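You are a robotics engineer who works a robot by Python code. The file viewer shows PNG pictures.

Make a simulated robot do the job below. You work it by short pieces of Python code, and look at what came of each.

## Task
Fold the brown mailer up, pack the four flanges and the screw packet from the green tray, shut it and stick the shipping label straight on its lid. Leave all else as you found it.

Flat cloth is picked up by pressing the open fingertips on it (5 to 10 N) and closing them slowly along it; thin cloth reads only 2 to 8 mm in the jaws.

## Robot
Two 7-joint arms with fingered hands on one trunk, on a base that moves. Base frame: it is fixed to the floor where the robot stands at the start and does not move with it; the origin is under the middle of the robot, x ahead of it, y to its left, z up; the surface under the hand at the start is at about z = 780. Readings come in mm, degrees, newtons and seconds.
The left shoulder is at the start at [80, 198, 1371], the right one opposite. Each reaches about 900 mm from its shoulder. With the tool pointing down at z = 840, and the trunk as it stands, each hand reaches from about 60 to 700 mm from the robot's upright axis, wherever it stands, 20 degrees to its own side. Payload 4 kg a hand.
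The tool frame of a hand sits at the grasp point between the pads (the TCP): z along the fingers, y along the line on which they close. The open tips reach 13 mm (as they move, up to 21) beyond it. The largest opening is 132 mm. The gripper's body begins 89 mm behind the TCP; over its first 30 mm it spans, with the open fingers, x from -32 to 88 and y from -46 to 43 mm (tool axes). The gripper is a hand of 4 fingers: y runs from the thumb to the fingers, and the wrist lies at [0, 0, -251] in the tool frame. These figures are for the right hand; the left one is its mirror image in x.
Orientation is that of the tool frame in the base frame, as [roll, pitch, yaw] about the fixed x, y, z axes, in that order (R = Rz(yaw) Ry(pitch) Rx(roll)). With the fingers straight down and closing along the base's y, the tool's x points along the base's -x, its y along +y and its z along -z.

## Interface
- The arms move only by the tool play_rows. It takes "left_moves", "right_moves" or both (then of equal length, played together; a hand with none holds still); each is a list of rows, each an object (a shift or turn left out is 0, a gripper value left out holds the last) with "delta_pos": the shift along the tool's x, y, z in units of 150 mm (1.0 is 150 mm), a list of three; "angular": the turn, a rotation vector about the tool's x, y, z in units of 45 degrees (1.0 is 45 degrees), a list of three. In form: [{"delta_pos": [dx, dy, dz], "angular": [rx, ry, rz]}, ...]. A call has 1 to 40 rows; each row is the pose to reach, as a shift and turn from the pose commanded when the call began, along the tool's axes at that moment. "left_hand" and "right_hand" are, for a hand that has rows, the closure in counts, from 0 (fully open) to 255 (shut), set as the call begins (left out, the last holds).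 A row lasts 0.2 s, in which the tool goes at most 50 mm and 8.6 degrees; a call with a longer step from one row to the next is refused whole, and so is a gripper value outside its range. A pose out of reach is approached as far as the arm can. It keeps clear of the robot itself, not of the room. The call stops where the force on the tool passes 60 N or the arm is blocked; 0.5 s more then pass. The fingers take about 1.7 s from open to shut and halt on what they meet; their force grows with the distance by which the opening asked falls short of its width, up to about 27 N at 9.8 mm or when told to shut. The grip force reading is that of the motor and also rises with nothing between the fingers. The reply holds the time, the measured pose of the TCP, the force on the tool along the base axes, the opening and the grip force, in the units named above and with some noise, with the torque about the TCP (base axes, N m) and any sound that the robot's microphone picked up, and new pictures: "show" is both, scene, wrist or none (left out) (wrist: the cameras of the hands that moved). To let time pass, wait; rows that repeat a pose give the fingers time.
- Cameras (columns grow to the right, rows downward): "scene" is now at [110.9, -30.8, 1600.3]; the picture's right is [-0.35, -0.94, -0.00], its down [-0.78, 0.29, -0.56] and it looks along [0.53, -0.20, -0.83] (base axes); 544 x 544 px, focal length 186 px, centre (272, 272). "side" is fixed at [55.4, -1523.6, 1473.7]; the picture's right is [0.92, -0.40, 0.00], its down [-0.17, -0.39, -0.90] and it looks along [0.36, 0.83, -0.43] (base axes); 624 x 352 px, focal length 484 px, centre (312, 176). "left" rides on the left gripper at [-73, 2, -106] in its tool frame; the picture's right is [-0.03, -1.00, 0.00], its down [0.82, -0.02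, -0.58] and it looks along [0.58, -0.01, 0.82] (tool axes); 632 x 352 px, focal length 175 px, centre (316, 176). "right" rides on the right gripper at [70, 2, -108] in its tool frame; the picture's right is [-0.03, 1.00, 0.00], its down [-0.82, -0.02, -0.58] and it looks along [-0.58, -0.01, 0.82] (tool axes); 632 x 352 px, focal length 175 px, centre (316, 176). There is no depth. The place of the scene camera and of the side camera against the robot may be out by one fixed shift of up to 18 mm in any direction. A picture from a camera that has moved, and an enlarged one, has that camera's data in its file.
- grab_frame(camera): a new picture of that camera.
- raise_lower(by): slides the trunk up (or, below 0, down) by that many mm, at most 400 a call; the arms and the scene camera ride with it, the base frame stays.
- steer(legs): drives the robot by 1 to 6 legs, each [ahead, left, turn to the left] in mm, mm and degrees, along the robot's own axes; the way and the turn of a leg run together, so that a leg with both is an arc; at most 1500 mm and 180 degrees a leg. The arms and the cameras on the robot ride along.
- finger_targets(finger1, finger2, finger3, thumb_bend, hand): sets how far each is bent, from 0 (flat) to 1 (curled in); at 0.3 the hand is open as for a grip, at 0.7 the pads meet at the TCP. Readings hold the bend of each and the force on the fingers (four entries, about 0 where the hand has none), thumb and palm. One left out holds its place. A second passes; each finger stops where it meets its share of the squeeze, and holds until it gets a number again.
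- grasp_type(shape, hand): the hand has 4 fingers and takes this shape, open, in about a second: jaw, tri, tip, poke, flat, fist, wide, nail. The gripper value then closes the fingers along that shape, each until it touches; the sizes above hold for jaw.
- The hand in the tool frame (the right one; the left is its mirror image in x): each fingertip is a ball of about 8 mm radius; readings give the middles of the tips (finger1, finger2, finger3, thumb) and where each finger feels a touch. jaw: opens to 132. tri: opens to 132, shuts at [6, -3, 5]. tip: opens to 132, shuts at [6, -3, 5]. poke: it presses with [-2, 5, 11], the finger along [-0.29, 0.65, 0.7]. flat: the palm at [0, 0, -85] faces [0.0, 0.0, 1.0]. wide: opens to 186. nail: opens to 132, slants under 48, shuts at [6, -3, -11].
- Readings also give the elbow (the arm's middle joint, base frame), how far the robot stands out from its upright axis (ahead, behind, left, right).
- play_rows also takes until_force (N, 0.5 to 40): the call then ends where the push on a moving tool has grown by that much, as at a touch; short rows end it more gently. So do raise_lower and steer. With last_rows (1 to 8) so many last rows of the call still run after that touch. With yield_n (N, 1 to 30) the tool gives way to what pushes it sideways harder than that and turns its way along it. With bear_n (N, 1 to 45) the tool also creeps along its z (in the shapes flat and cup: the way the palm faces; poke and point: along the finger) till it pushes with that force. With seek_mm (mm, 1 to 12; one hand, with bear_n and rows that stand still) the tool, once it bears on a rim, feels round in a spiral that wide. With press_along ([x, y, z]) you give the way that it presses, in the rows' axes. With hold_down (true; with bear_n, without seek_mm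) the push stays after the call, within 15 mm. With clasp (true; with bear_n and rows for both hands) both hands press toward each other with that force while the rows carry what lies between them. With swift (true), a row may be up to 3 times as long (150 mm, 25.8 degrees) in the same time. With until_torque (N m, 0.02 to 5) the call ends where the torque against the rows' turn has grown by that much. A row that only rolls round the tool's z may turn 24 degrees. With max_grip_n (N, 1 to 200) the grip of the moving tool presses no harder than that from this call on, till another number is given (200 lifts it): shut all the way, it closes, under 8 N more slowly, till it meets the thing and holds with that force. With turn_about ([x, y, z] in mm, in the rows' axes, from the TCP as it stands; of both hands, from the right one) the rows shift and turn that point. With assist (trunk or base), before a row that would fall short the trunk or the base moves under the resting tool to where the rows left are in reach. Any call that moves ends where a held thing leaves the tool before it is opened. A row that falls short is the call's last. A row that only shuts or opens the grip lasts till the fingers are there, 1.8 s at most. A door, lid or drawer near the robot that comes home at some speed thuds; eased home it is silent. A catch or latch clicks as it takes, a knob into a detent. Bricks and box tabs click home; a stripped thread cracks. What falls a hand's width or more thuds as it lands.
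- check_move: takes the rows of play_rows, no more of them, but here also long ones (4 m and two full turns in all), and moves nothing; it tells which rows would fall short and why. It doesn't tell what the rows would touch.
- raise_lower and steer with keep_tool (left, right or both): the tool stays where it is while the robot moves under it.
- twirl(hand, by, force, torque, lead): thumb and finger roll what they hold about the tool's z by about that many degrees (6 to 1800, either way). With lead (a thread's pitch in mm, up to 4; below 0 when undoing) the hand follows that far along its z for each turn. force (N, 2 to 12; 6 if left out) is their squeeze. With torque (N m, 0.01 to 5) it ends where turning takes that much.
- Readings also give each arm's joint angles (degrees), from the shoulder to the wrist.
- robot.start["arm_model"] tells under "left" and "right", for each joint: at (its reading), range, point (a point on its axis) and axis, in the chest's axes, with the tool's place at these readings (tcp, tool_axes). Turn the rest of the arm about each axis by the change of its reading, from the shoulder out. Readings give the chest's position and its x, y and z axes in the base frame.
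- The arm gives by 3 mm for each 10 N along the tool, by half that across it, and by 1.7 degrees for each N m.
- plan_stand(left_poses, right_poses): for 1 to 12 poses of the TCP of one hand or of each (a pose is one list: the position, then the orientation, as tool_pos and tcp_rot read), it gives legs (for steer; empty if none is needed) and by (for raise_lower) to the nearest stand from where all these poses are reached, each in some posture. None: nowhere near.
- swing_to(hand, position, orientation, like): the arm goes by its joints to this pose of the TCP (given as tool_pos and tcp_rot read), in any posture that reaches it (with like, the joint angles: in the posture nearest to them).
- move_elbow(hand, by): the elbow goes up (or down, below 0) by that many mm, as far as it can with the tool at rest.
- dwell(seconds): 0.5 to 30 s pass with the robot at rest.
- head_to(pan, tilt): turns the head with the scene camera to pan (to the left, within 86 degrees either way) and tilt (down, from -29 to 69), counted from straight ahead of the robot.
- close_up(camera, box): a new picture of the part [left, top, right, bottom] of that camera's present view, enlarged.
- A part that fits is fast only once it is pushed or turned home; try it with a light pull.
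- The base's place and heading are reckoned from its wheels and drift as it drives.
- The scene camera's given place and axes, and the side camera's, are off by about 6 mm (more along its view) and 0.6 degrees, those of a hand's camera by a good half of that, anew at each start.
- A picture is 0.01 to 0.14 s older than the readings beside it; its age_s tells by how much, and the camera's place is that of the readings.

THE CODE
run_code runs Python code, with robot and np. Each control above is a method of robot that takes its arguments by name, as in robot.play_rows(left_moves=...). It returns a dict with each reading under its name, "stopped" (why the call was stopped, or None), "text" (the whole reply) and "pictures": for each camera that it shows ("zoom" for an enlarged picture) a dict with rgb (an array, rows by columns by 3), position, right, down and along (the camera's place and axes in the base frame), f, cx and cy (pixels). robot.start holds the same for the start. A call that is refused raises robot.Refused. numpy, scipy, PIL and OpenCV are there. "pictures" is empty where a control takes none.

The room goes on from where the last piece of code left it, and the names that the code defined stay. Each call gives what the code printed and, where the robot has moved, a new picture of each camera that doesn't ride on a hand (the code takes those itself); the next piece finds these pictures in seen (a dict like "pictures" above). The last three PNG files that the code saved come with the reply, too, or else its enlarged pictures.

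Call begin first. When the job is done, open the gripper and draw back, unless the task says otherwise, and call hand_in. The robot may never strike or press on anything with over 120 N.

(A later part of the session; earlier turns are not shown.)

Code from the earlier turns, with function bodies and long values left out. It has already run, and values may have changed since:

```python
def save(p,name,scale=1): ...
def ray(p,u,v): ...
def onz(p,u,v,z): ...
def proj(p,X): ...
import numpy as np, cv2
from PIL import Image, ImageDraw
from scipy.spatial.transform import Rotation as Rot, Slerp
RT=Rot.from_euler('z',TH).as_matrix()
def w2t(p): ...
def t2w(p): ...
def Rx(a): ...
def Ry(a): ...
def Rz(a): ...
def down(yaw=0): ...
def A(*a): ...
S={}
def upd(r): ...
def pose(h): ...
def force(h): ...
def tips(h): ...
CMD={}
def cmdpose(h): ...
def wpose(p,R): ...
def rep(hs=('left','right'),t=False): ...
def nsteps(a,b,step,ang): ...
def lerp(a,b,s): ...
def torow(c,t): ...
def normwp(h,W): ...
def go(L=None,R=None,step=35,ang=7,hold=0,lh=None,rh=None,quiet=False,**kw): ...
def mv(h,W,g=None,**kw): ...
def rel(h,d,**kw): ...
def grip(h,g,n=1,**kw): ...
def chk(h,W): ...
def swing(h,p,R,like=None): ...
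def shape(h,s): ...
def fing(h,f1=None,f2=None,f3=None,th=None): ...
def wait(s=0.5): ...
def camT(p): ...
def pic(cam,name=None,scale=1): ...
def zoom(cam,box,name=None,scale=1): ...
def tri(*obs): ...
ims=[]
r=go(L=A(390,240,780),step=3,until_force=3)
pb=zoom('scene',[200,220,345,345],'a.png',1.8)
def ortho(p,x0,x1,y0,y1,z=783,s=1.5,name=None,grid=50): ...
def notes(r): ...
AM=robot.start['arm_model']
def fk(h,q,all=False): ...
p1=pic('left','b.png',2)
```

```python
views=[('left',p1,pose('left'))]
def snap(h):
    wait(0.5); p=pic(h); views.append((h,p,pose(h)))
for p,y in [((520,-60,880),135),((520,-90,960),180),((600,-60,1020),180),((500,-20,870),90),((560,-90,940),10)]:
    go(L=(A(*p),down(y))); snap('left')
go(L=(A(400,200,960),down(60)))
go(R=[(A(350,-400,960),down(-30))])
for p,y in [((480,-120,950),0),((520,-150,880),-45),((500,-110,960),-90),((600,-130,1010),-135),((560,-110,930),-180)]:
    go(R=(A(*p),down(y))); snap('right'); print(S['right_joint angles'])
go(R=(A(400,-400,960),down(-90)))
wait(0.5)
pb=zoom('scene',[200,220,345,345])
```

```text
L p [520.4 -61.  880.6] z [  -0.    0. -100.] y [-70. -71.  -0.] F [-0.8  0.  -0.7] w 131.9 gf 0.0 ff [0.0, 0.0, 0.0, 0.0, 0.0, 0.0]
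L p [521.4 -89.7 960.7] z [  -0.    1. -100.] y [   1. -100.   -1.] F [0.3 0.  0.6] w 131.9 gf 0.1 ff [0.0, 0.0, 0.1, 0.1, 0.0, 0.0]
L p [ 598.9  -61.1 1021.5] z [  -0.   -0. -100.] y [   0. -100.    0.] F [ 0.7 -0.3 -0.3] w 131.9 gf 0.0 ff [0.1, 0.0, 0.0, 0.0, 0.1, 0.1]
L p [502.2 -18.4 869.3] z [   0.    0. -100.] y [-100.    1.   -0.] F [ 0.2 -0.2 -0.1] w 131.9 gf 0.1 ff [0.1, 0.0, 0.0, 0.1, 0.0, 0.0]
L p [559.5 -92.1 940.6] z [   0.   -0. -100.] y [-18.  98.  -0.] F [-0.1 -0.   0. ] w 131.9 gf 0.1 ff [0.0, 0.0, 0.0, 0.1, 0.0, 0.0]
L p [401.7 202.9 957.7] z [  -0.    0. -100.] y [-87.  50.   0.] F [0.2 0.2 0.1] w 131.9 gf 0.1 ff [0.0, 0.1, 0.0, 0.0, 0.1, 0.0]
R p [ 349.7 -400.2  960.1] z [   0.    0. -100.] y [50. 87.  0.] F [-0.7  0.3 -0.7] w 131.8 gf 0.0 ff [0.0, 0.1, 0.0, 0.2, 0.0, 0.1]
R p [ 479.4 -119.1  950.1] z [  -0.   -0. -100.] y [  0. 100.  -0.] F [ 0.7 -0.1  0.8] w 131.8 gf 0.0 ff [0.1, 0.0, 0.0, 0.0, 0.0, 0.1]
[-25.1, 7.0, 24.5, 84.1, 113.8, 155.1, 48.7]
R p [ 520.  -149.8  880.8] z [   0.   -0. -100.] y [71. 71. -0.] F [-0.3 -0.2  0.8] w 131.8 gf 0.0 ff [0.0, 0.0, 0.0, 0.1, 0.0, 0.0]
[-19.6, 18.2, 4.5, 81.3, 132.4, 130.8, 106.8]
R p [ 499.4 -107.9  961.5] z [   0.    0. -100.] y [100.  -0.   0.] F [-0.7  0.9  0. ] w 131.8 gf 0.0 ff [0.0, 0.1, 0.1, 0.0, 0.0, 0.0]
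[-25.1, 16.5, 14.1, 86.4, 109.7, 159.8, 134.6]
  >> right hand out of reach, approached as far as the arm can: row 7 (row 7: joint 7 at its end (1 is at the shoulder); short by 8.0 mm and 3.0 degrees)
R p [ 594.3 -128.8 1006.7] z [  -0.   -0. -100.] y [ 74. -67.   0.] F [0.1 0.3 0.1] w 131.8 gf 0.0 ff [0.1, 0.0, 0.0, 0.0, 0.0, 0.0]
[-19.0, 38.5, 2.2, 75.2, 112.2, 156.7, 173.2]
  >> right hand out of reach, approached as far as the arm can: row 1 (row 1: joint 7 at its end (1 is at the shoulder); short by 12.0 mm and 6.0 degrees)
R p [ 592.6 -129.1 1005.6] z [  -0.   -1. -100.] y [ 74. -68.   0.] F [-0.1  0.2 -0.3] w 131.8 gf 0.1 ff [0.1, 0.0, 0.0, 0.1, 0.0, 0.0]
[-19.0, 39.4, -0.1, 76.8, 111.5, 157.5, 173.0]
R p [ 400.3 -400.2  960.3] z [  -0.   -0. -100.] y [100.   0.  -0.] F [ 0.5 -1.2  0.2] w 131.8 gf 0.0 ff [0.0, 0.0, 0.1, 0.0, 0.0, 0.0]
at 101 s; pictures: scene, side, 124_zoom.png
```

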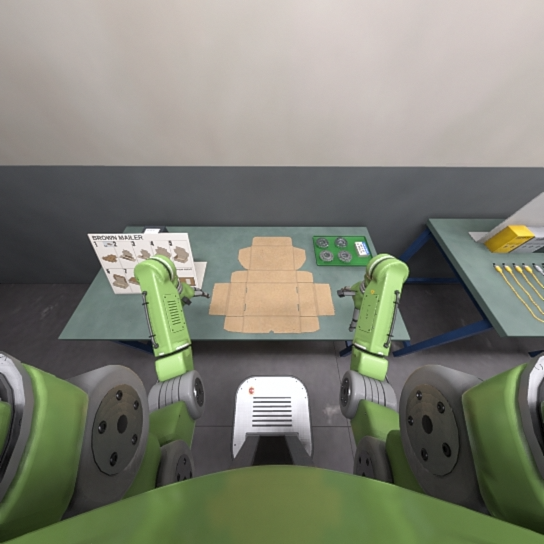

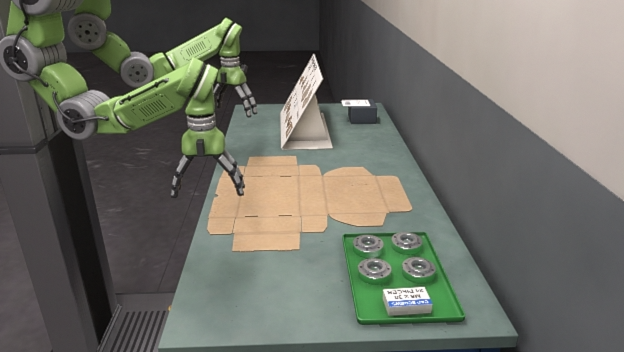

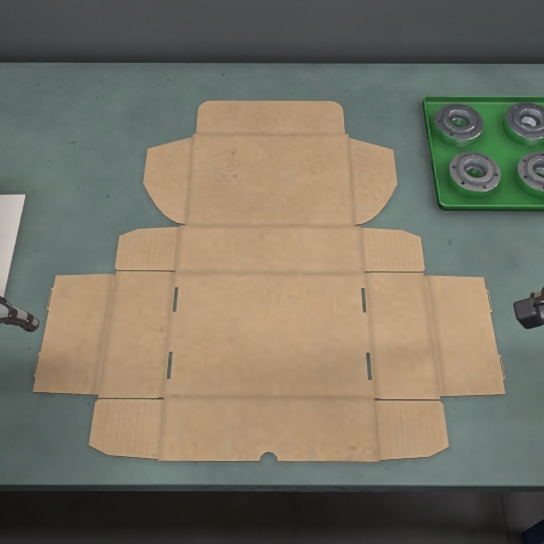

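```python
from scipy.optimize import least_squares
psd=zoom('side',[190,130,430,270])
B=(300,1020,-460,260); sc=2
def omap(p):
    im=np.array(ortho(p,*B,z=782,s=sc,grid=0)).astype('f4')
    m=(im[...,0]-im[...,2])/(im.sum(-1)/3+20)
    m=np.clip((m+0.02)/0.2,0,1).astype('f4')
    return cv2.GaussianBlur(m,(0,0),1.5),im
ref,refim=omap(pb)
F=np.array([(581,25),(486,26),(581,-230),(485,-230),(372,-101),(619,194),(449,195),(616,-399),(447,-398),(377,105),(375,-308),(692,105),(689,-310),(850,90),(848,-296),(946,8),(946,-215),(702,32),(702,-238),(878,18),(878,-226),(443,114),(442,-317)],float)
def o2p(X): return np.array([(B[3]-X[1])*sc,(B[1]-X[0])*sc])
obs=[]
allv=views+[('scene',pb,None),('side',psd,None)]
for vi,(h,p,ps_) in enumerate(allv):
    m,im=omap(p); n=0
    for fi,X in enumerate(F):
        c=o2p(X).round().astype(int); w=44; sr=60 if h!='side' else 70
        t=ref[c[1]-w:c[1]+w,c[0]-w:c[0]+w]
        y0=max(0,c[1]-w-sr);x0=max(0,c[0]-w-sr)
        a=m[y0:c[1]+w+sr,x0:c[0]+w+sr]
        res=cv2.matchTemplate(a,t,cv2.TM_CCOEFF_NORMED); _,mx,_,loc=cv2.minMaxLoc(res)
        if mx<(0.96 if fi>3 else 0.8): continue
        cc=np.array([x0+loc[0]+w,y0+loc[1]+w])
        if im[cc[1]-w:cc[1]+w,cc[0]-w:cc[0]+w].sum(-1).min()<60: continue
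        Xo=A(B[1]-cc[1]/sc,B[3]-cc[0]/sc,782)
        obs.append((vi,fi,proj(p,Xo),Xo)); n+=1
    print(h,n)
names=['left','right','scene','side']
def corr(p,x):
    M=np.stack([p['right'],p['down'],p['along']],1); q=dict(p)
    q['position']=p['position']+M@x[:3]; M2=M@Rot.from_rotvec(np.radians(x[3:6])).as_matrix()
    q['right'],q['down'],q['along']=M2.T; return q
def resid(x,raw=False):
    P=F+x[24:].reshape(-1,2); out=[]
    cs=[corr(p,x[6*names.index(h):6*names.index(h)+6]) for h,p,_ in allv]
    for vi,fi,uv,Xo in obs:
        e=onz(cs[vi],*uv,782)[:2]-P[fi]; d=np.linalg.norm(Xo-cs[vi]['position'])/(cs[vi]['position'][2]-782)
        out+=list(e/(1 if raw else max(1,d*d*0.6)))
    if raw: return np.array(out).reshape(-1,2)
    out+=list(x[:12]/np.tile([3,3,3,.4,.4,.4],2))+list(x[12:24]/np.tile([14,14,14,.7,.7,.7],2))+list(x[24:]/100)
    return np.array(out)
sol=least_squares(resid,np.zeros(24+2*len(F)),loss='soft_l1')
np.set_printoptions(precision=2)
print(sol.x[:24].reshape(4,6)); e=resid(sol.x,True)
for vi in range(len(allv)): 
    ee=e[[o[0]==vi for o in obs]]
    if len(ee): print(allv[vi][0],len(ee),np.median(ee,0),np.median(np.abs(ee)))
np.set_printoptions(precision=1)
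CAL={n:sol.x[6*i:6*i+6] for i,n in enumerate(names)}
ortho(corr(pb,CAL['scene']),320,1000,-420,220,z=782,name='a.png')
```

```text
left 8
left 9
left 16
left 11
left 7
left 8
right 14
right 8
right 9
right 10
right 9
scene 23
side 18
[[-1.08  6.35  7.07  0.41 -0.15  0.54]
 [-0.26  1.29  7.01  0.04 -0.16  0.52]
 [-0.82 19.34 22.01  0.71  0.06  0.11]
 [ 2.06 64.28 46.16  2.1  -0.05  0.58]]
left 8 [3.95 0.07] 3.953949031295963
left 9 [8.2  2.01] 8.705420105708583
left 16 [-0.46 -0.41] 1.6730390626747749
left 11 [1.84 0.83] 1.9435199893637716
left 7 [-2.35  4.91] 4.45964444382588
left 8 [0.89 0.93] 1.3909137998914787
right 14 [-2.36 -0.05] 3.1874409405560584
right 8 [-1.22  0.12] 5.847127498903411
right 9 [-1.32 -0.1 ] 1.7837509982502695
right 10 [ 0.06 -0.39] 0.5347939197449989
right 9 [-0.09 -0.61] 0.914274236272675
scene 23 [ 0.11 -0.12] 0.7724765179280908
side 18 [0.93 0.37] 6.647511423229339
at 101 s; pictures: a.png
```

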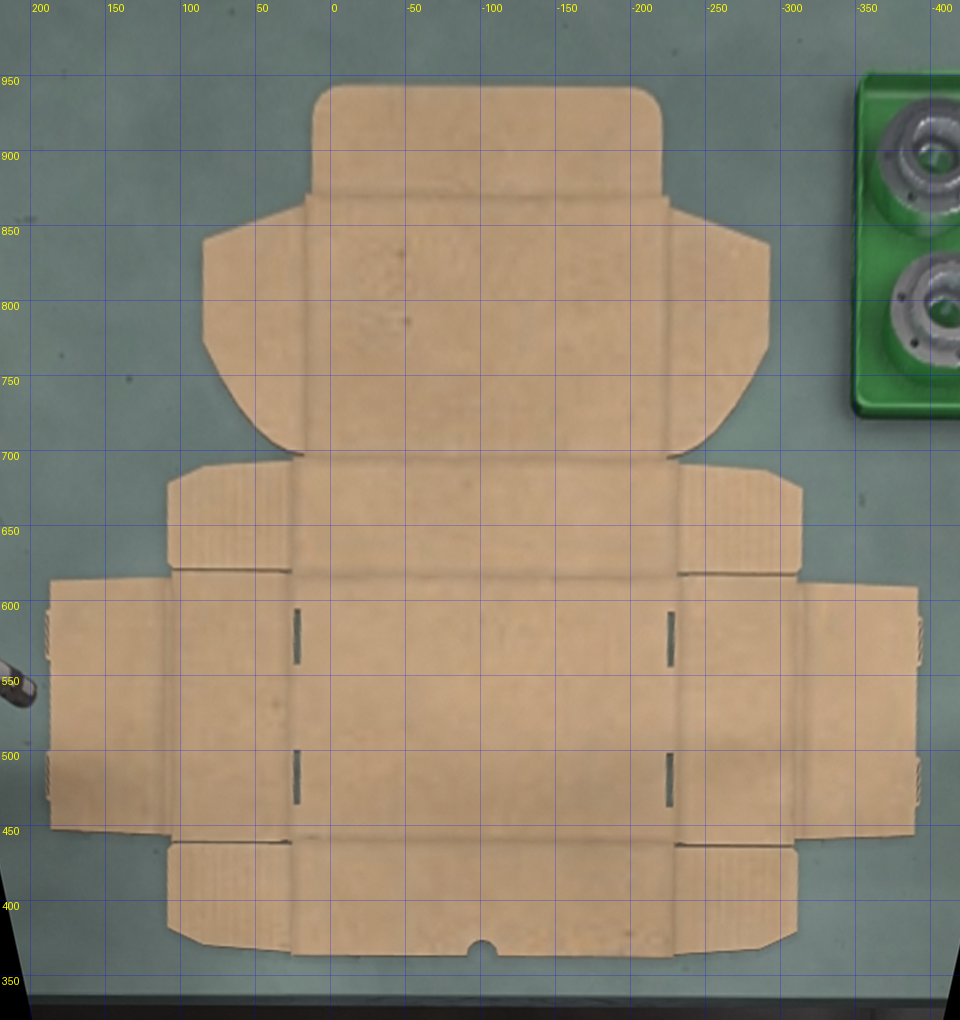

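```python
for vi in [0,1,4,6,7,12]:
    print(vi,allv[vi][0],allv[vi][1]['position'],allv[vi][1].get('age_s'))
    print('  ',[(o[1],ee.round(0).tolist()) for o,ee in zip(obs,e) if o[0]==vi])
ims=[np.array(ortho(corr(allv[v][1],CAL[allv[v][0]]),320,800,-420,220,z=782,s=1)) for v in [0,1,2,4,6,7]]
Image.fromarray(np.vstack([np.hstack(ims[i:i+2]) for i in range(0,6,2)])).save('a.png')
```

```text
0 left [ 479.   -15.6 1068.7] 0.03
   [(4, [1.0, 1.0]), (7, [19.0, 15.0]), (8, [2.0, -1.0]), (10, [6.0, -36.0]), (14, [9.0, 14.0]), (16, [3.0, -5.0]), (20, [5.0, -1.0]), (22, [-1.0, 1.0])]
1 left [468.  -11.8 987.7] 0.032
   [(0, [0.0, -2.0]), (8, [-4.0, 5.0]), (10, [35.0, -32.0]), (11, [16.0, 27.0]), (12, [-16.0, -33.0]), (13, [31.0, -9.0]), (15, [8.0, 4.0]), (18, [-2.0, 2.0]), (19, [26.0, 6.0])]
4 left [500.2  53.3 975.6] 0.024
   [(0, [-2.0, 0.0]), (1, [-0.0, 1.0]), (14, [5.0, 12.0]), (16, [-7.0, 5.0]), (17, [-4.0, -2.0]), (20, [-45.0, 31.0]), (22, [0.0, 9.0])]
6 right [ 409.6 -116.8 1056. ] 0.027
   [(2, [-3.0, -0.0]), (3, [-2.0, -1.0]), (5, [6.0, -0.0]), (6, [40.0, 1.0]), (8, [-3.0, 31.0]), (14, [-41.0, 2.0]), (15, [-10.0, 7.0]), (16, [9.0, -4.0]), (17, [-5.0, -2.0]), (18, [-4.0, -1.0]), (19, [29.0, 8.0]), (20, [-17.0, -1.0]), (21, [-1.0, -2.0]), (22, [-0.0, 0.0])]
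7 right [471.1 -97.  988. ] 0.035
   [(7, [17.0, 30.0]), (10, [1.0, 1.0]), (12, [35.0, -2.0]), (13, [-8.0, -6.0]), (14, [-41.0, 1.0]), (15, [-6.0, -10.0]), (18, [-3.0, -0.0]), (19, [4.0, 9.0])]
12 side [  583.  -1408.7  1473.7] 0.034
   [(4, [2.0, 1.0]), (5, [-5.0, -5.0]), (6, [2.0, 4.0]), (7, [-10.0, 0.0]), (8, [2.0, 9.0]), (10, [45.0, -56.0]), (11, [33.0, 8.0]), (12, [2.0, -57.0]), (13, [32.0, 7.0]), (14, [1.0, -0.0]), (15, [-39.0, -10.0]), (16, [1.0, 4.0]), (17, [1.0, 4.0]), (18, [-1.0, -17.0]), (19, [-16.0, -13.0]), (20, [-41.0, 7.0]), (21, [1.0, 21.0]), (22, [-18.0, -63.0])]
at 101 s; pictures: a.png
```

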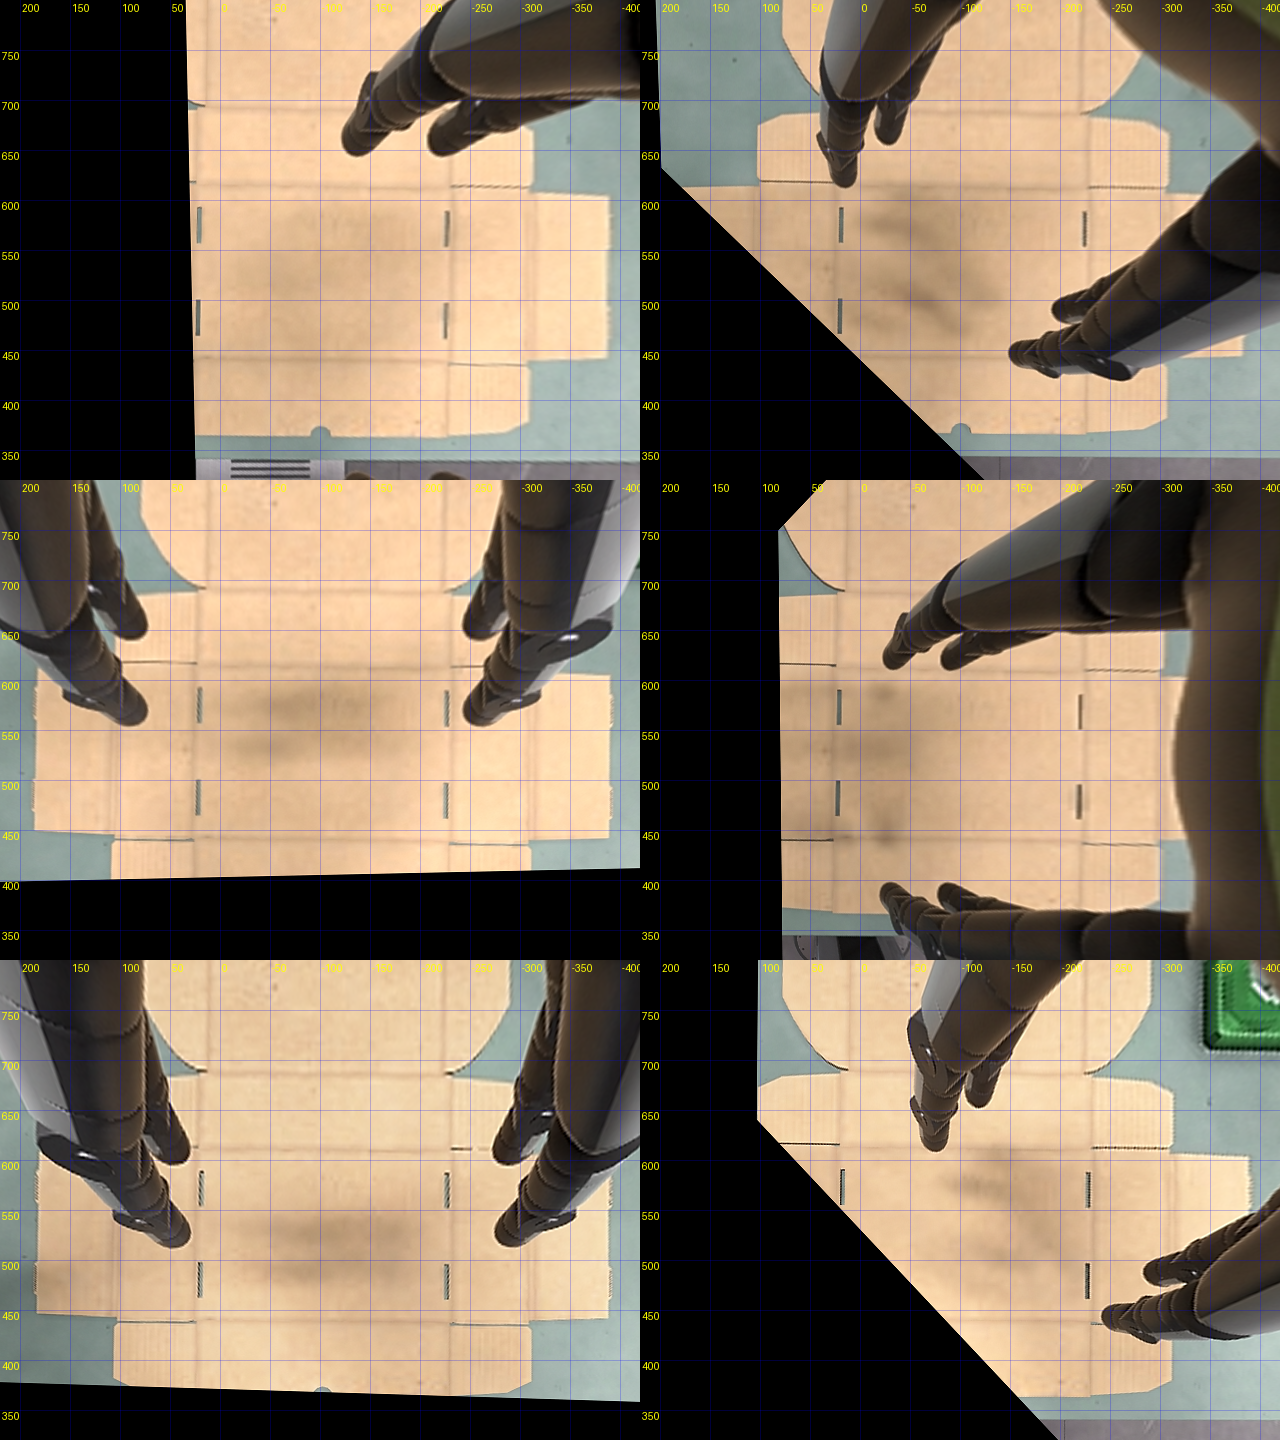

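```python
def fmask(h):
    ims=np.stack([p['rgb'].astype('f4') for hh,p,_ in views if hh==h])
    m=np.zeros(ims.shape[1:3],'u1')
    if h=='left':
        polys=[[(158,170),(190,128),(215,118),(232,135),(245,175),(255,270),(155,280)],[(392,175),(405,128),(430,120),(460,140),(480,175),(488,280),(383,270)]]
    else:
        polys=[[(155,185),(175,140),(210,125),(230,140),(245,180),(252,285),(148,290)],[(392,175),(403,122),(430,118),(460,140),(482,170),(480,290),(380,285)]]
    for q in polys: cv2.fillPoly(m,[np.array(q)],1)
    m[262:]=1
    return cv2.dilate(m,np.ones((5,5)))
FM={h:fmask(h) for h in ('left','right')}
x=np.zeros(24+2*len(F)); x[12:18]=CAL['scene']
CALi={n:np.zeros(6) for n in names}; CALi['scene']=CAL['scene']; CALi['side']=A(0,0,0,0,0,0)
F0=np.array([onz(corr(pb,CAL['scene']),*proj(pb,A(*X,782)),782)[:2] for X in F])
Fpix=[proj(pb,A(*X,782)) for X in F]
for it in range(3):
    pr=corr(pb,CALi['scene']); ref,_=omap(pr); F=np.array([onz(pr,*uv,782)[:2] for uv in Fpix]); obs=[]
    for vi,(h,p,ps_) in enumerate(allv):
        q=corr(p,CALi[h])
        if h in FM: q['rgb']=p['rgb']*(1-FM[h][...,None])
        m,im=omap(q)
        for fi,X in enumerate(F):
            c=o2p(X).round().astype(int); w=40; sr=[26,14,10][it] if h!='side' else [64,30,12][it]
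            t=ref[c[1]-w:c[1]+w,c[0]-w:c[0]+w]; y0=max(0,c[1]-w-sr);x0=max(0,c[0]-w-sr)
            res=cv2.matchTemplate(m[y0:c[1]+w+sr,x0:c[0]+w+sr],t,cv2.TM_CCOEFF_NORMED); _,mx,_,loc=cv2.minMaxLoc(res)
            if mx<(0.96 if fi>3 else 0.7) or min(loc)==0 or max(loc)==2*sr: continue
            cc=np.array([x0+loc[0]+w,y0+loc[1]+w])
            if im[cc[1]-w:cc[1]+w,cc[0]-w:cc[0]+w].sum(-1).min()<25: continue
            d=cc-c; Xo=A(X[0]-d[1]/sc,X[1]-d[0]/sc,782)
            obs.append((vi,fi,proj(q,Xo),Xo))
    sol=least_squares(resid,np.r_[np.concatenate([CALi[n] for n in names]),np.zeros(2*len(F))],loss='soft_l1',f_scale=1.0)
    CALi={n:sol.x[6*i:6*i+6] for i,n in enumerate(names)}
    np.set_printoptions(precision=2); print(sol.x[:24].reshape(4,6))
e=resid(sol.x,True)
for vi in range(len(allv)): 
    ee=e[[o[0]==vi for o in obs]]
    if len(ee): print(allv[vi][0],len(ee),np.median(ee,0),np.median(np.abs(ee)),np.abs(ee).max())
np.set_printoptions(precision=1)
CAL=CALi
print(F+sol.x[24:].reshape(-1,2))
ortho(corr(pb,CAL['scene']),320,1000,-420,220,z=782,name='a.png')
```

```text
[[-1.36  6.64 -1.16  0.11 -0.06  0.31]
 [ 1.21  2.65 -0.88 -0.12 -0.22  0.51]
 [-2.96 -3.04  5.74 -0.6   0.21  0.18]
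 [-4.73  6.51 14.91 -0.07  0.21  0.01]]
[[-1.49  6.65 -1.39  0.1  -0.04  0.29]
 [ 0.8   2.47 -1.08 -0.17 -0.16  0.47]
 [-2.81 -2.71  5.03 -0.58  0.2   0.15]
 [ 2.95 -7.12  0.48 -0.56  0.01 -0.05]]
[[-1.49  6.75 -1.33  0.11 -0.05  0.3 ]
 [ 0.87  2.61 -1.13 -0.15 -0.17  0.47]
 [-2.65 -2.19  5.19 -0.55  0.19  0.16]
 [ 2.6  -7.22  0.35 -0.57  0.02 -0.06]]
left 7 [1.3 0.3] 0.7829450553214485 2.1241059091679517
left 5 [ 0.44 -1.5 ] 1.0497658382124584 2.0373760625216732
left 11 [-0.34 -0.69] 0.6450049995644918 1.5533322946215549
left 9 [0.15 0.31] 0.17077384377114413 0.7879942588215094
left 5 [-0.9   0.18] 0.7240303745063272 3.1804044032645606
left 5 [0.29 0.25] 0.28250374020092295 1.789577888764029
right 9 [-0.69  0.43] 0.7892869800084981 3.5360985880461158
right 7 [ 0.17 -0.35] 0.307745914699622 0.6944227574341539
right 8 [0.28 0.12] 0.41175757590725937 1.6187707771165378
right 11 [-0.17  0.19] 0.30075539362259995 1.0465675624919015
right 11 [-0.71 -0.12] 0.7423167951108951 1.6003336552102496
scene 23 [-0.12  0.11] 0.22115433788002115 1.2944905738888792
side 18 [0.07 0.07] 0.35747477386678383 1.5771798648660278
[[ 574.2   23.3]
 [ 480.1   24.9]
 [ 572.8 -228.6]
 [ 478.6 -228.4]
 [ 367.7 -100. ]
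 [ 612.4  190.9]
 [ 444.7  192.6]
 [ 607.3 -397. ]
 [ 440.4 -395.9]
 [ 371.5  104.3]
 [ 369.4 -306.6]
 [ 683.9  101.5]
 [ 679.5 -308.6]
 [ 839.    86.1]
 [ 835.3 -295.5]
 [ 932.6    4.6]
 [ 931.7 -215.9]
 [ 693.2   30. ]
 [ 692.1 -237. ]
 [ 865.8   15.1]
 [ 865.1 -226.2]
 [ 437.9  112.4]
 [ 435.8 -315.4]]
at 101 s; pictures: a.png
```

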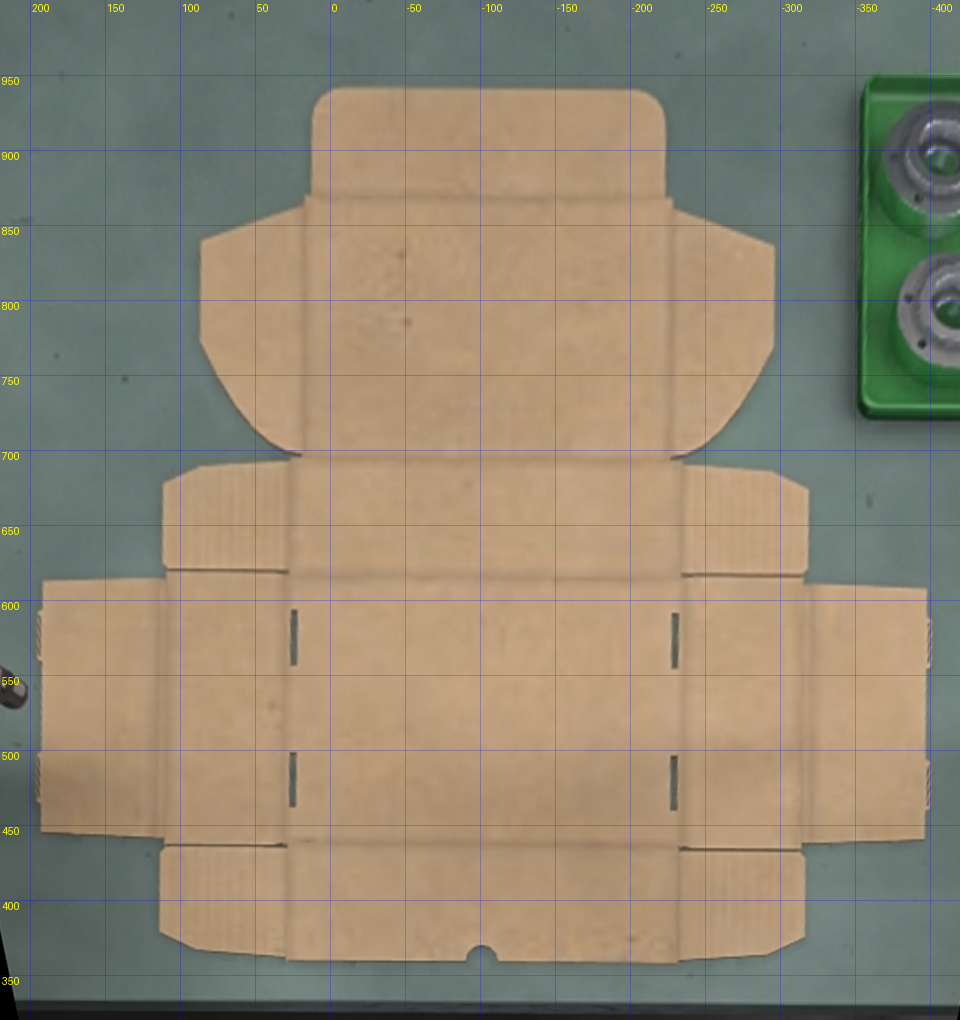

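```python
def pic(cam,name=None,scale=1):
    p=corr(camT(robot.grab_frame(camera=cam)['pictures'][cam]),CAL[cam])
    if name: save(p,name,scale)
    return p
def zoom(cam,box,name=None,scale=1):
    p=corr(camT(robot.close_up(camera=cam,box=[int(round(b)) for b in box])['pictures']['zoom']),CAL[cam])
    if name: save(p,name,scale)
    return p
def zat(cam,X,half,name=None,scale=1):
    p=pic(cam); H,W=p['rgb'].shape[:2]; u,v=proj(p,X); d=(np.array(X)-p['position'])@p['along']; r=max(half*p['f']/d,10)
    rx=min(r*W/H,W/2); r=min(r,H/2); u=np.clip(u,rx,W-rx); v=np.clip(v,r,H-r)
    return zoom(cam,[u-rx,v-r,u+rx,v+r],name,scale)
def tile(ps,name,n=2,scale=1):
    ims=[p['rgb'] if isinstance(p,dict) else np.array(p) for p in ps]
    H=max(i.shape[0] for i in ims);W=max(i.shape[1] for i in ims)
    out=np.zeros((H*((len(ims)+n-1)//n),W*n,3),'u1')
    for k,i in enumerate(ims): out[(k//n)*H:(k//n)*H+i.shape[0],(k%n)*W:(k%n)*W+i.shape[1]]=i
    save({'rgb':out},name,scale)
go(R=[(A(400,-450,1000),down(0)),(A(480,-600,1150),down(90))])
shape('right','nail'); ps=[]
def prof():
    p,R=pose('right'); z=zat('side',p+R@A(0,0,-45),75); ps.append(z); print(S['right_fingertips'],S['right_bend'])
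grip('right',170,4); prof()
fing('right',f3=1,th=1); wait(1); prof()
shape('right','jaw'); grip('right',245,4); prof()
grip('right',0,4); prof()
shape('right','flat'); wait(1.5); prof()
shape('right','poke'); wait(1.5); prof()
shape('right','jaw')
tile(ps,'a.png')
```

```text
R p [ 480.9 -600.2 1151.3] z [   0.    0. -100.] y [-100.   -1.   -0.] F [ 0.1  0.4 -0.1] w 131.8 gf 0.0 ff [0.0, 0.0, 0.1, 0.0, 0.0, 0.0]
R p [ 482.  -600.3 1149.8] z [   0.    0. -100.] y [-100.   -0.   -0.] F [ 0.6 -0.3  0.1] w 42.5 gf 0.1 ff [0.0, 0.0, 0.0, 0.0, 0.0, 0.1]
[[17.5, 30.6, -11.5], [-17.4, 30.2, -9.6], [-17.2, -29.6, -11.7], [18.7, -30.7, -10.4]] [0.6, 0.6, 0.61, 0.44]
[[17.5, 30.6, -11.5], [-17.4, 30.2, -9.6], [-18.7, 21.1, -43.1], [17.4, 28.3, -37.8]] [0.6, 0.6, 1.0, 1.0]
R p [ 482.  -600.3 1149.8] z [   0.    0. -100.] y [-100.   -0.   -0.] F [-0.2  0.5 -0.6] w 5.0 gf 0.0 ff [0.0, 0.0, 0.0, 0.1, 0.0, 0.0]
[[18.4, 8.5, 5.0], [-18.3, 9.8, 4.5], [-18.1, -10.1, 5.4], [17.4, -10.4, 5.4]] [0.69, 0.69, 0.69, 0.68]
R p [ 482.  -600.3 1149.8] z [   0.    0. -100.] y [-100.   -0.   -0.] F [-0.4  0.4  0.1] w 130.3 gf 0.0 ff [0.1, 0.0, 0.1, 0.1, 0.0, 0.0]
[[18.1, 74.3, 5.2], [-18.1, 73.4, 5.3], [-17.6, -74.0, 6.1], [17.8, -74.3, 5.3]] [0.3, 0.3, 0.3, 0.31]
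[[17.5, 36.5, 15.9], [-17.7, 9.2, 13.4], [-18.0, -9.8, 14.3], [18.2, 25.9, 1.1]] [0.49, 0.64, 0.64, 0.73]
[[18.2, 10.6, -32.7], [-18.0, 10.3, -33.1], [-18.2, -11.1, -32.3], [1.4, 0.2, 6.1]] [0.81, 0.81, 0.8, 0.31]
at 126 s; pictures: scene, side, a.png
```

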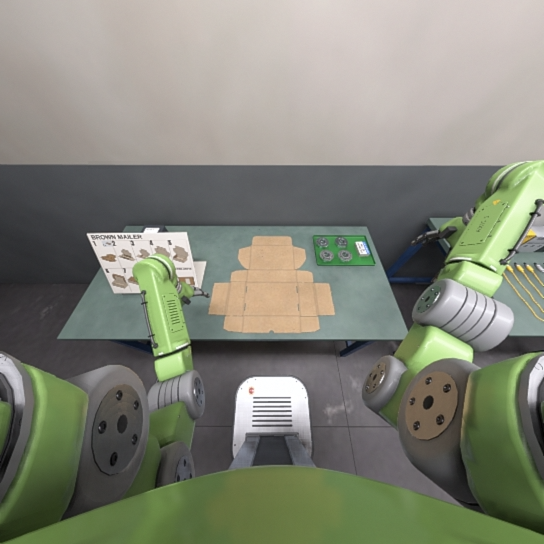

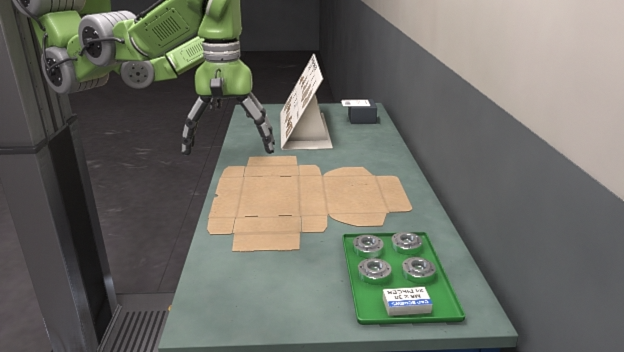

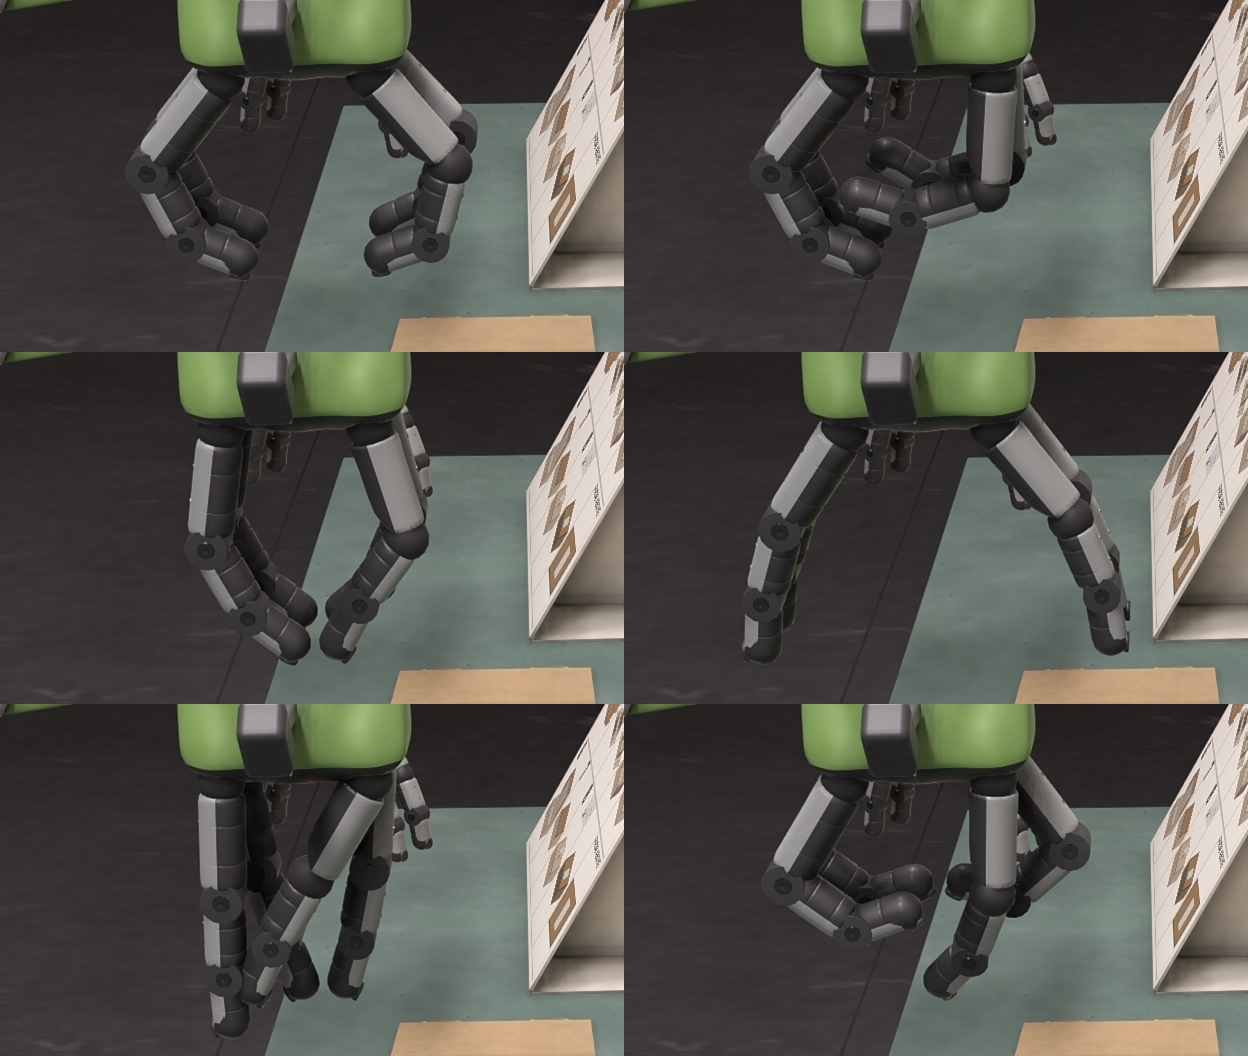

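```python
def touch(h,d,f=3,step=3,**kw):
    p,R=cmdpose(h); return mv(h,(p+np.array(d,float),R),step=step,until_force=f,**kw)
def mf(h,t=0.5):
    wait(t); return w2t(S[h+'_mean force'])
go(L=(A(560,-20,900),down(90)),R=(A(370,-300,950),down(90)),lh=150)
go(L=A(560,-20,803))
touch('left',(0,0,-20),f=8); print(mf('left')); rep('left',True)
shape('right','nail'); grip('right',170,3); fing('right',f3=1,th=1)
go(R=[A(372,-180,850),A(372,-180,793)])
touch('right',(0,0,-20),f=2.5); print(mf('right')); rep('right',True)
tile([zat('side',(370,-180,800),70),pic('right')],'a.png',1,1.6)
```

```text
>> stops so far: 1 | STOPPED: stopped in row 9 (right hand): the arm was blocked (arm near the robot's body); the commanded pose is now the 
L p [509.4  48.1 919.2] z [  -0.   -1. -100.] y [-99.  16.  -0.] F [0.3 0.6 0.3] w 54.0 gf 0.0 ff [0.1, 0.1, 0.0, 0.1, 0.0, 0.0]
R p [ 403.  -393.2 1014.4] z [   1.   -1. -100.] y [-100.   -0.   -1.] F [-0.1 -0.1  0. ] w 131.5 gf 0.0 ff [0.0, 0.0, 0.0, 0.1, 0.0, 0.0]
  >> stops so far: 1
L p [561.1 -20.1 802.2] z [  -1.   -0. -100.] y [-99.  16.   1.] F [ 0.4  0.4 -0.2] w 54.2 gf 0.1 ff [0.0, 0.0, 0.0, 0.0, 0.0, 0.1]
  >> left_touch: [[-21.2, 35.8, 14.2], -, [16.3, -35.1, 14.8], -] | stops so far: 1 | STOPPED: stopped in row 5 (left hand): the force on the tool changed by as much as was asked; the commanded pose now li
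L p [562.6 -20.3 796.4] z [  -0.   -0. -100.] y [-99.  16.   0.] F [-0.7 -0.4  2.1] w 54.3 gf 0.1 ff [0.5, 0.1, 1.4, 0.2, 0.0, 0.0]
  >> left_touch: [-, -, [17.4, -36.2, 13.2], -] | stops so far: 1
[ 0.  -0.8  1.9]
L p [562.6 -19.  798.8] z [  -0.   -0. -100.] y [-99.  16.   0.] F [ 0.7 -0.5  1.7] w 53.8 gf 0.1 ff [0.2, 0.1, 1.6, 0.0, 0.0, 0.0]
   tips [[530.5, 4.8, 793.9], [525.3, -31.2, 794.3], [594.2, -42.2, 793.5], [599.9, -6.5, 794.1]] q [-13.2, 21.7, 10.5, 53.3, 147.9, 103.3, -28.3]
  >> left_touch: [-, -, [17.5, -34.9, 15.8], -] | stops so far: 1
  >> left_touch: [[-19.3, 35.7, 15.0], -, -, [-19.8, -39.5, 14.5]] | stops so far: 1
R p [ 402.2 -394.3 1012.8] z [   1.   -1. -100.] y [-100.   -0.   -1.] F [ 0.  -0.1 -0.5] w 42.5 gf 0.0 ff [0.0, 0.0, 0.0, 0.1, 0.0, 0.1]
  >> left_touch: [[-19.1, 35.8, 15.3], -, [18.8, -36.0, 15.8], -] | stops so far: 1
  >> left_touch: [-, -, [17.4, -34.8, 13.2], -] | stops so far: 1
R p [ 373.2 -179.3  795.3] z [   1.   -1. -100.] y [-100.   -0.   -1.] F [0.6 0.4 0.7] w 12.2 gf 0.0 ff [0.0, 0.0, 0.0, 0.1, 0.0, 0.1]
  >> right_touch: [-, [-20.9, 26.0, -2.0], -, -] | stops so far: 1 | STOPPED: stopped in row 7 (right hand): the force on the tool changed by as much as was asked; the commanded pose now l
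R p [ 372.9 -180.7  778.3] z [   1.   -1. -100.] y [-100.   -0.   -1.] F [-0.  -0.9  0.6] w 12.1 gf 0.6 ff [0.1, 0.9, 0.0, 0.0, 0.0, 0.0]
  >> right_touch: [-, [-20.7, 25.1, -3.5], -, -] | stops so far: 1
[ 0.1 -0.1  0.8]
R p [ 372.7 -180.6  778.1] z [   1.   -1. -100.] y [-100.   -0.   -1.] F [-0.5 -0.5  1.2] w 12.1 gf 0.5 ff [0.0, 1.1, 0.0, 0.0, 0.1, 0.1]
   tips [[343.4, -198.1, 789.7], [342.3, -162.4, 789.0], [350.5, -162.1, 821.8], [344.1, -198.4, 816.2]] q [-23.5, -20.1, 28.3, 81.1, 144.9, 108.2, -11.4]
at 142 s; pictures: scene, side, a.png
```

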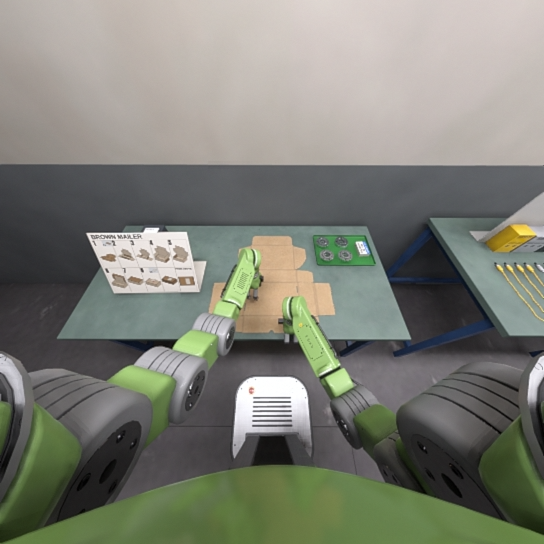

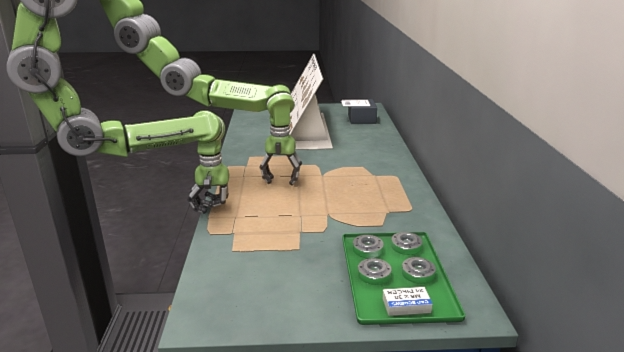

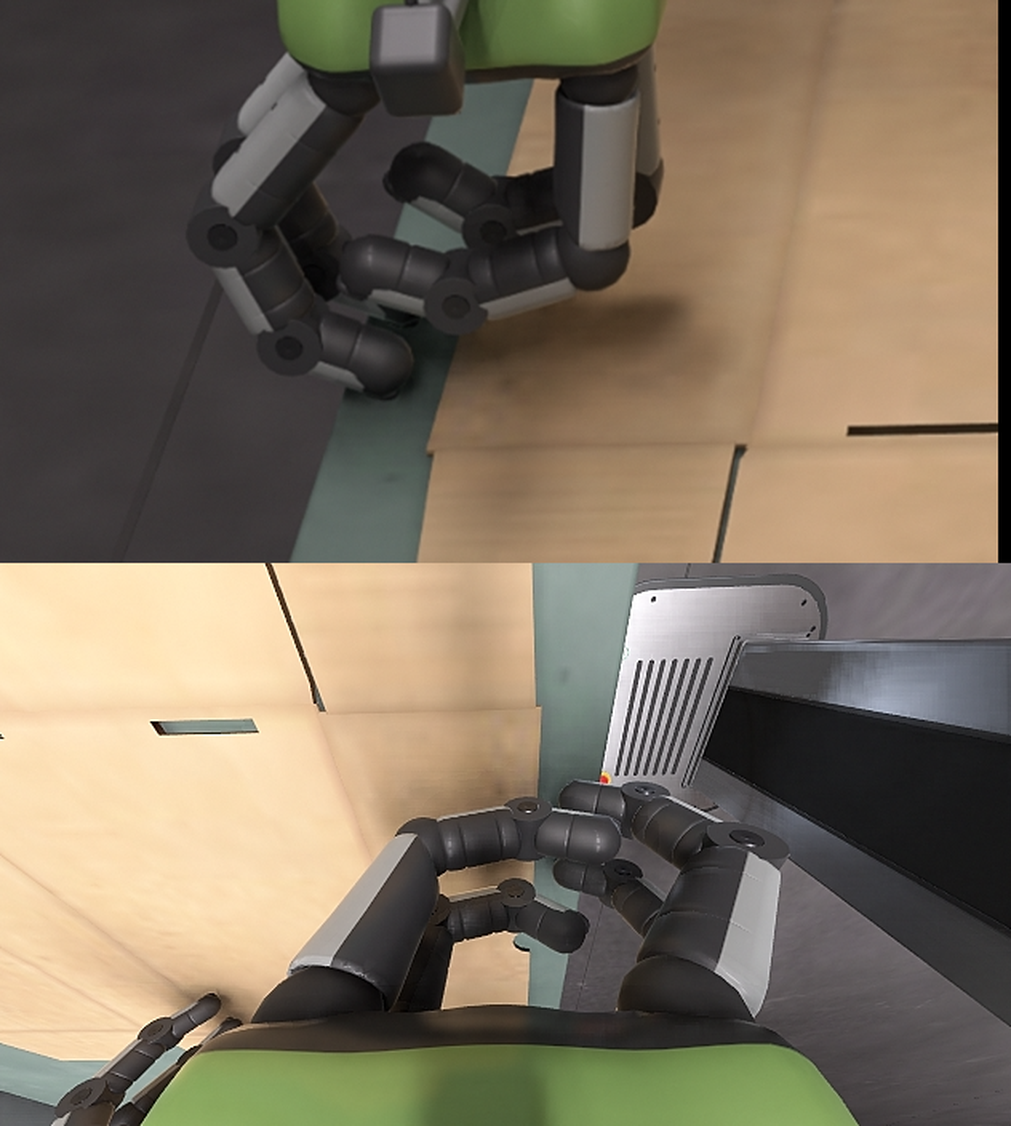

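```python
def notes(r):
    keys=set(k for k in robot.start.keys())|{'left_mean force','right_mean force','left_touch','right_touch','stops so far'}
    out=[l for l in r['text'].split('\n') if l.split(':')[0] not in keys and 'joints allow' not in l]
    if r.get('stopped'): out=[l for l in out if l!=r['stopped']]+['STOPPED: '+str(r['stopped'])[:110]]
    if out: print('  >>',' | '.join(out))
def press(h,f,n=5,**kw):
    r=upd(robot.play_rows(**{h+'_moves':[{}]*n},bear_n=f,**kw)); notes(r); CMD[h]=None; rep(h); return r
press('left',12,hold_down=True)
press('right',2.5,3)
for i in range(4):
    rel('right',(6,0,0),step=2); print(S.get('right_touch'),tips('right')[:2].tolist())
rep()
tile([zat('side',(370,-180,800),70),pic('right')],'a.png',1,1.6)
```

```text
>> left_still pressing with: 12
L p [562.5 -19.5 796.7] z [  -1.   -0. -100.] y [-99.  16.   1.] F [-1.7  0.9 12. ] w 54.6 gf 0.1 ff [4.1, 3.7, 4.1, 0.0, 0.0, 0.1]
  >> left_still pressing with: 12
R p [ 372.4 -182.2  777. ] z [   1.   -1. -100.] y [-100.   -0.   -1.] F [-0.4  0.2  2.4] w 12.1 gf 1.0 ff [0.7, 1.9, 0.0, 0.1, 0.0, 0.0]
  >> left_still pressing with: 12 | STOPPED: stopped in row 3 (right hand): the held thing left the tool; the commanded pose is now the measured one
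R p [ 379.2 -180.1  777.4] z [   1.   -1. -100.] y [-100.   -0.   -1.] F [-0.9 -0.8  0.8] w 12.1 gf 0.5 ff [0.1, 1.2, 0.0, 0.0, 0.0, 0.0]
[None, [-20.7, 26.4, -3.1], None, None] [[349.86909063517254, -197.671383515045, 789.0378969705349], [348.7467740275129, -161.8782191657823, 788.3452272809707]]
  >> left_still pressing with: 12
R p [ 385.2 -180.6  777.8] z [   1.   -1. -100.] y [-100.   -0.   -1.] F [-1.3  0.5  1.5] w 12.3 gf 0.5 ff [0.6, 0.9, 0.0, 0.0, 0.1, 0.1]
[[18.3, 24.9, -5.2], [-20.3, 25.9, -3.9], None, None] [[354.0047798334008, -198.84702215569678, 788.7316331410285], [354.84001345164893, -162.34493728370205, 788.7452272809707]]
  >> left_still pressing with: 12
R p [ 388.1 -181.   777.5] z [   0.   -1. -100.] y [-100.   -0.   -0.] F [-3.6 -1.5  3.7] w 12.3 gf 2.4 ff [2.6, 2.0, 0.0, 0.0, 0.0, 0.1]
[[18.5, 28.0, -4.0], [-17.7, 27.0, -5.0], None, None] [[355.5449473162496, -198.81928576700858, 788.2791926398181], [356.51857582420115, -162.51666708129787, 787.9929687966616]]
  >> left_still pressing with: 12
R p [ 393.5 -181.   779.2] z [  -0.   -1. -100.] y [-100.   -0.    0.] F [-7.8 -2.4  6. ] w 12.6 gf 5.7 ff [5.3, 5.7, 0.0, 0.0, 0.0, 0.0]
[[19.4, 29.7, -2.8], [-18.5, 30.3, -4.4], None, None] [[360.7507509072633, -199.36000205530905, 789.552908769444], [360.5275187509695, -163.65686345344702, 790.1661472064518]]
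L p [562.9 -18.9 797.8] z [   0.   -0. -100.] y [-99.  16.  -1.] F [ 2.4  1.5 11.1] w 54.3 gf 0.1 ff [3.3, 3.7, 4.2, 0.0, 0.1, 0.0]
R p [ 393.5 -181.   779.2] z [  -0.   -1. -100.] y [-100.   -0.    0.] F [-7.8 -2.4  6. ] w 12.6 gf 5.7 ff [5.3, 5.7, 0.0, 0.0, 0.0, 0.0]
at 149 s; pictures: scene, side, a.png
```

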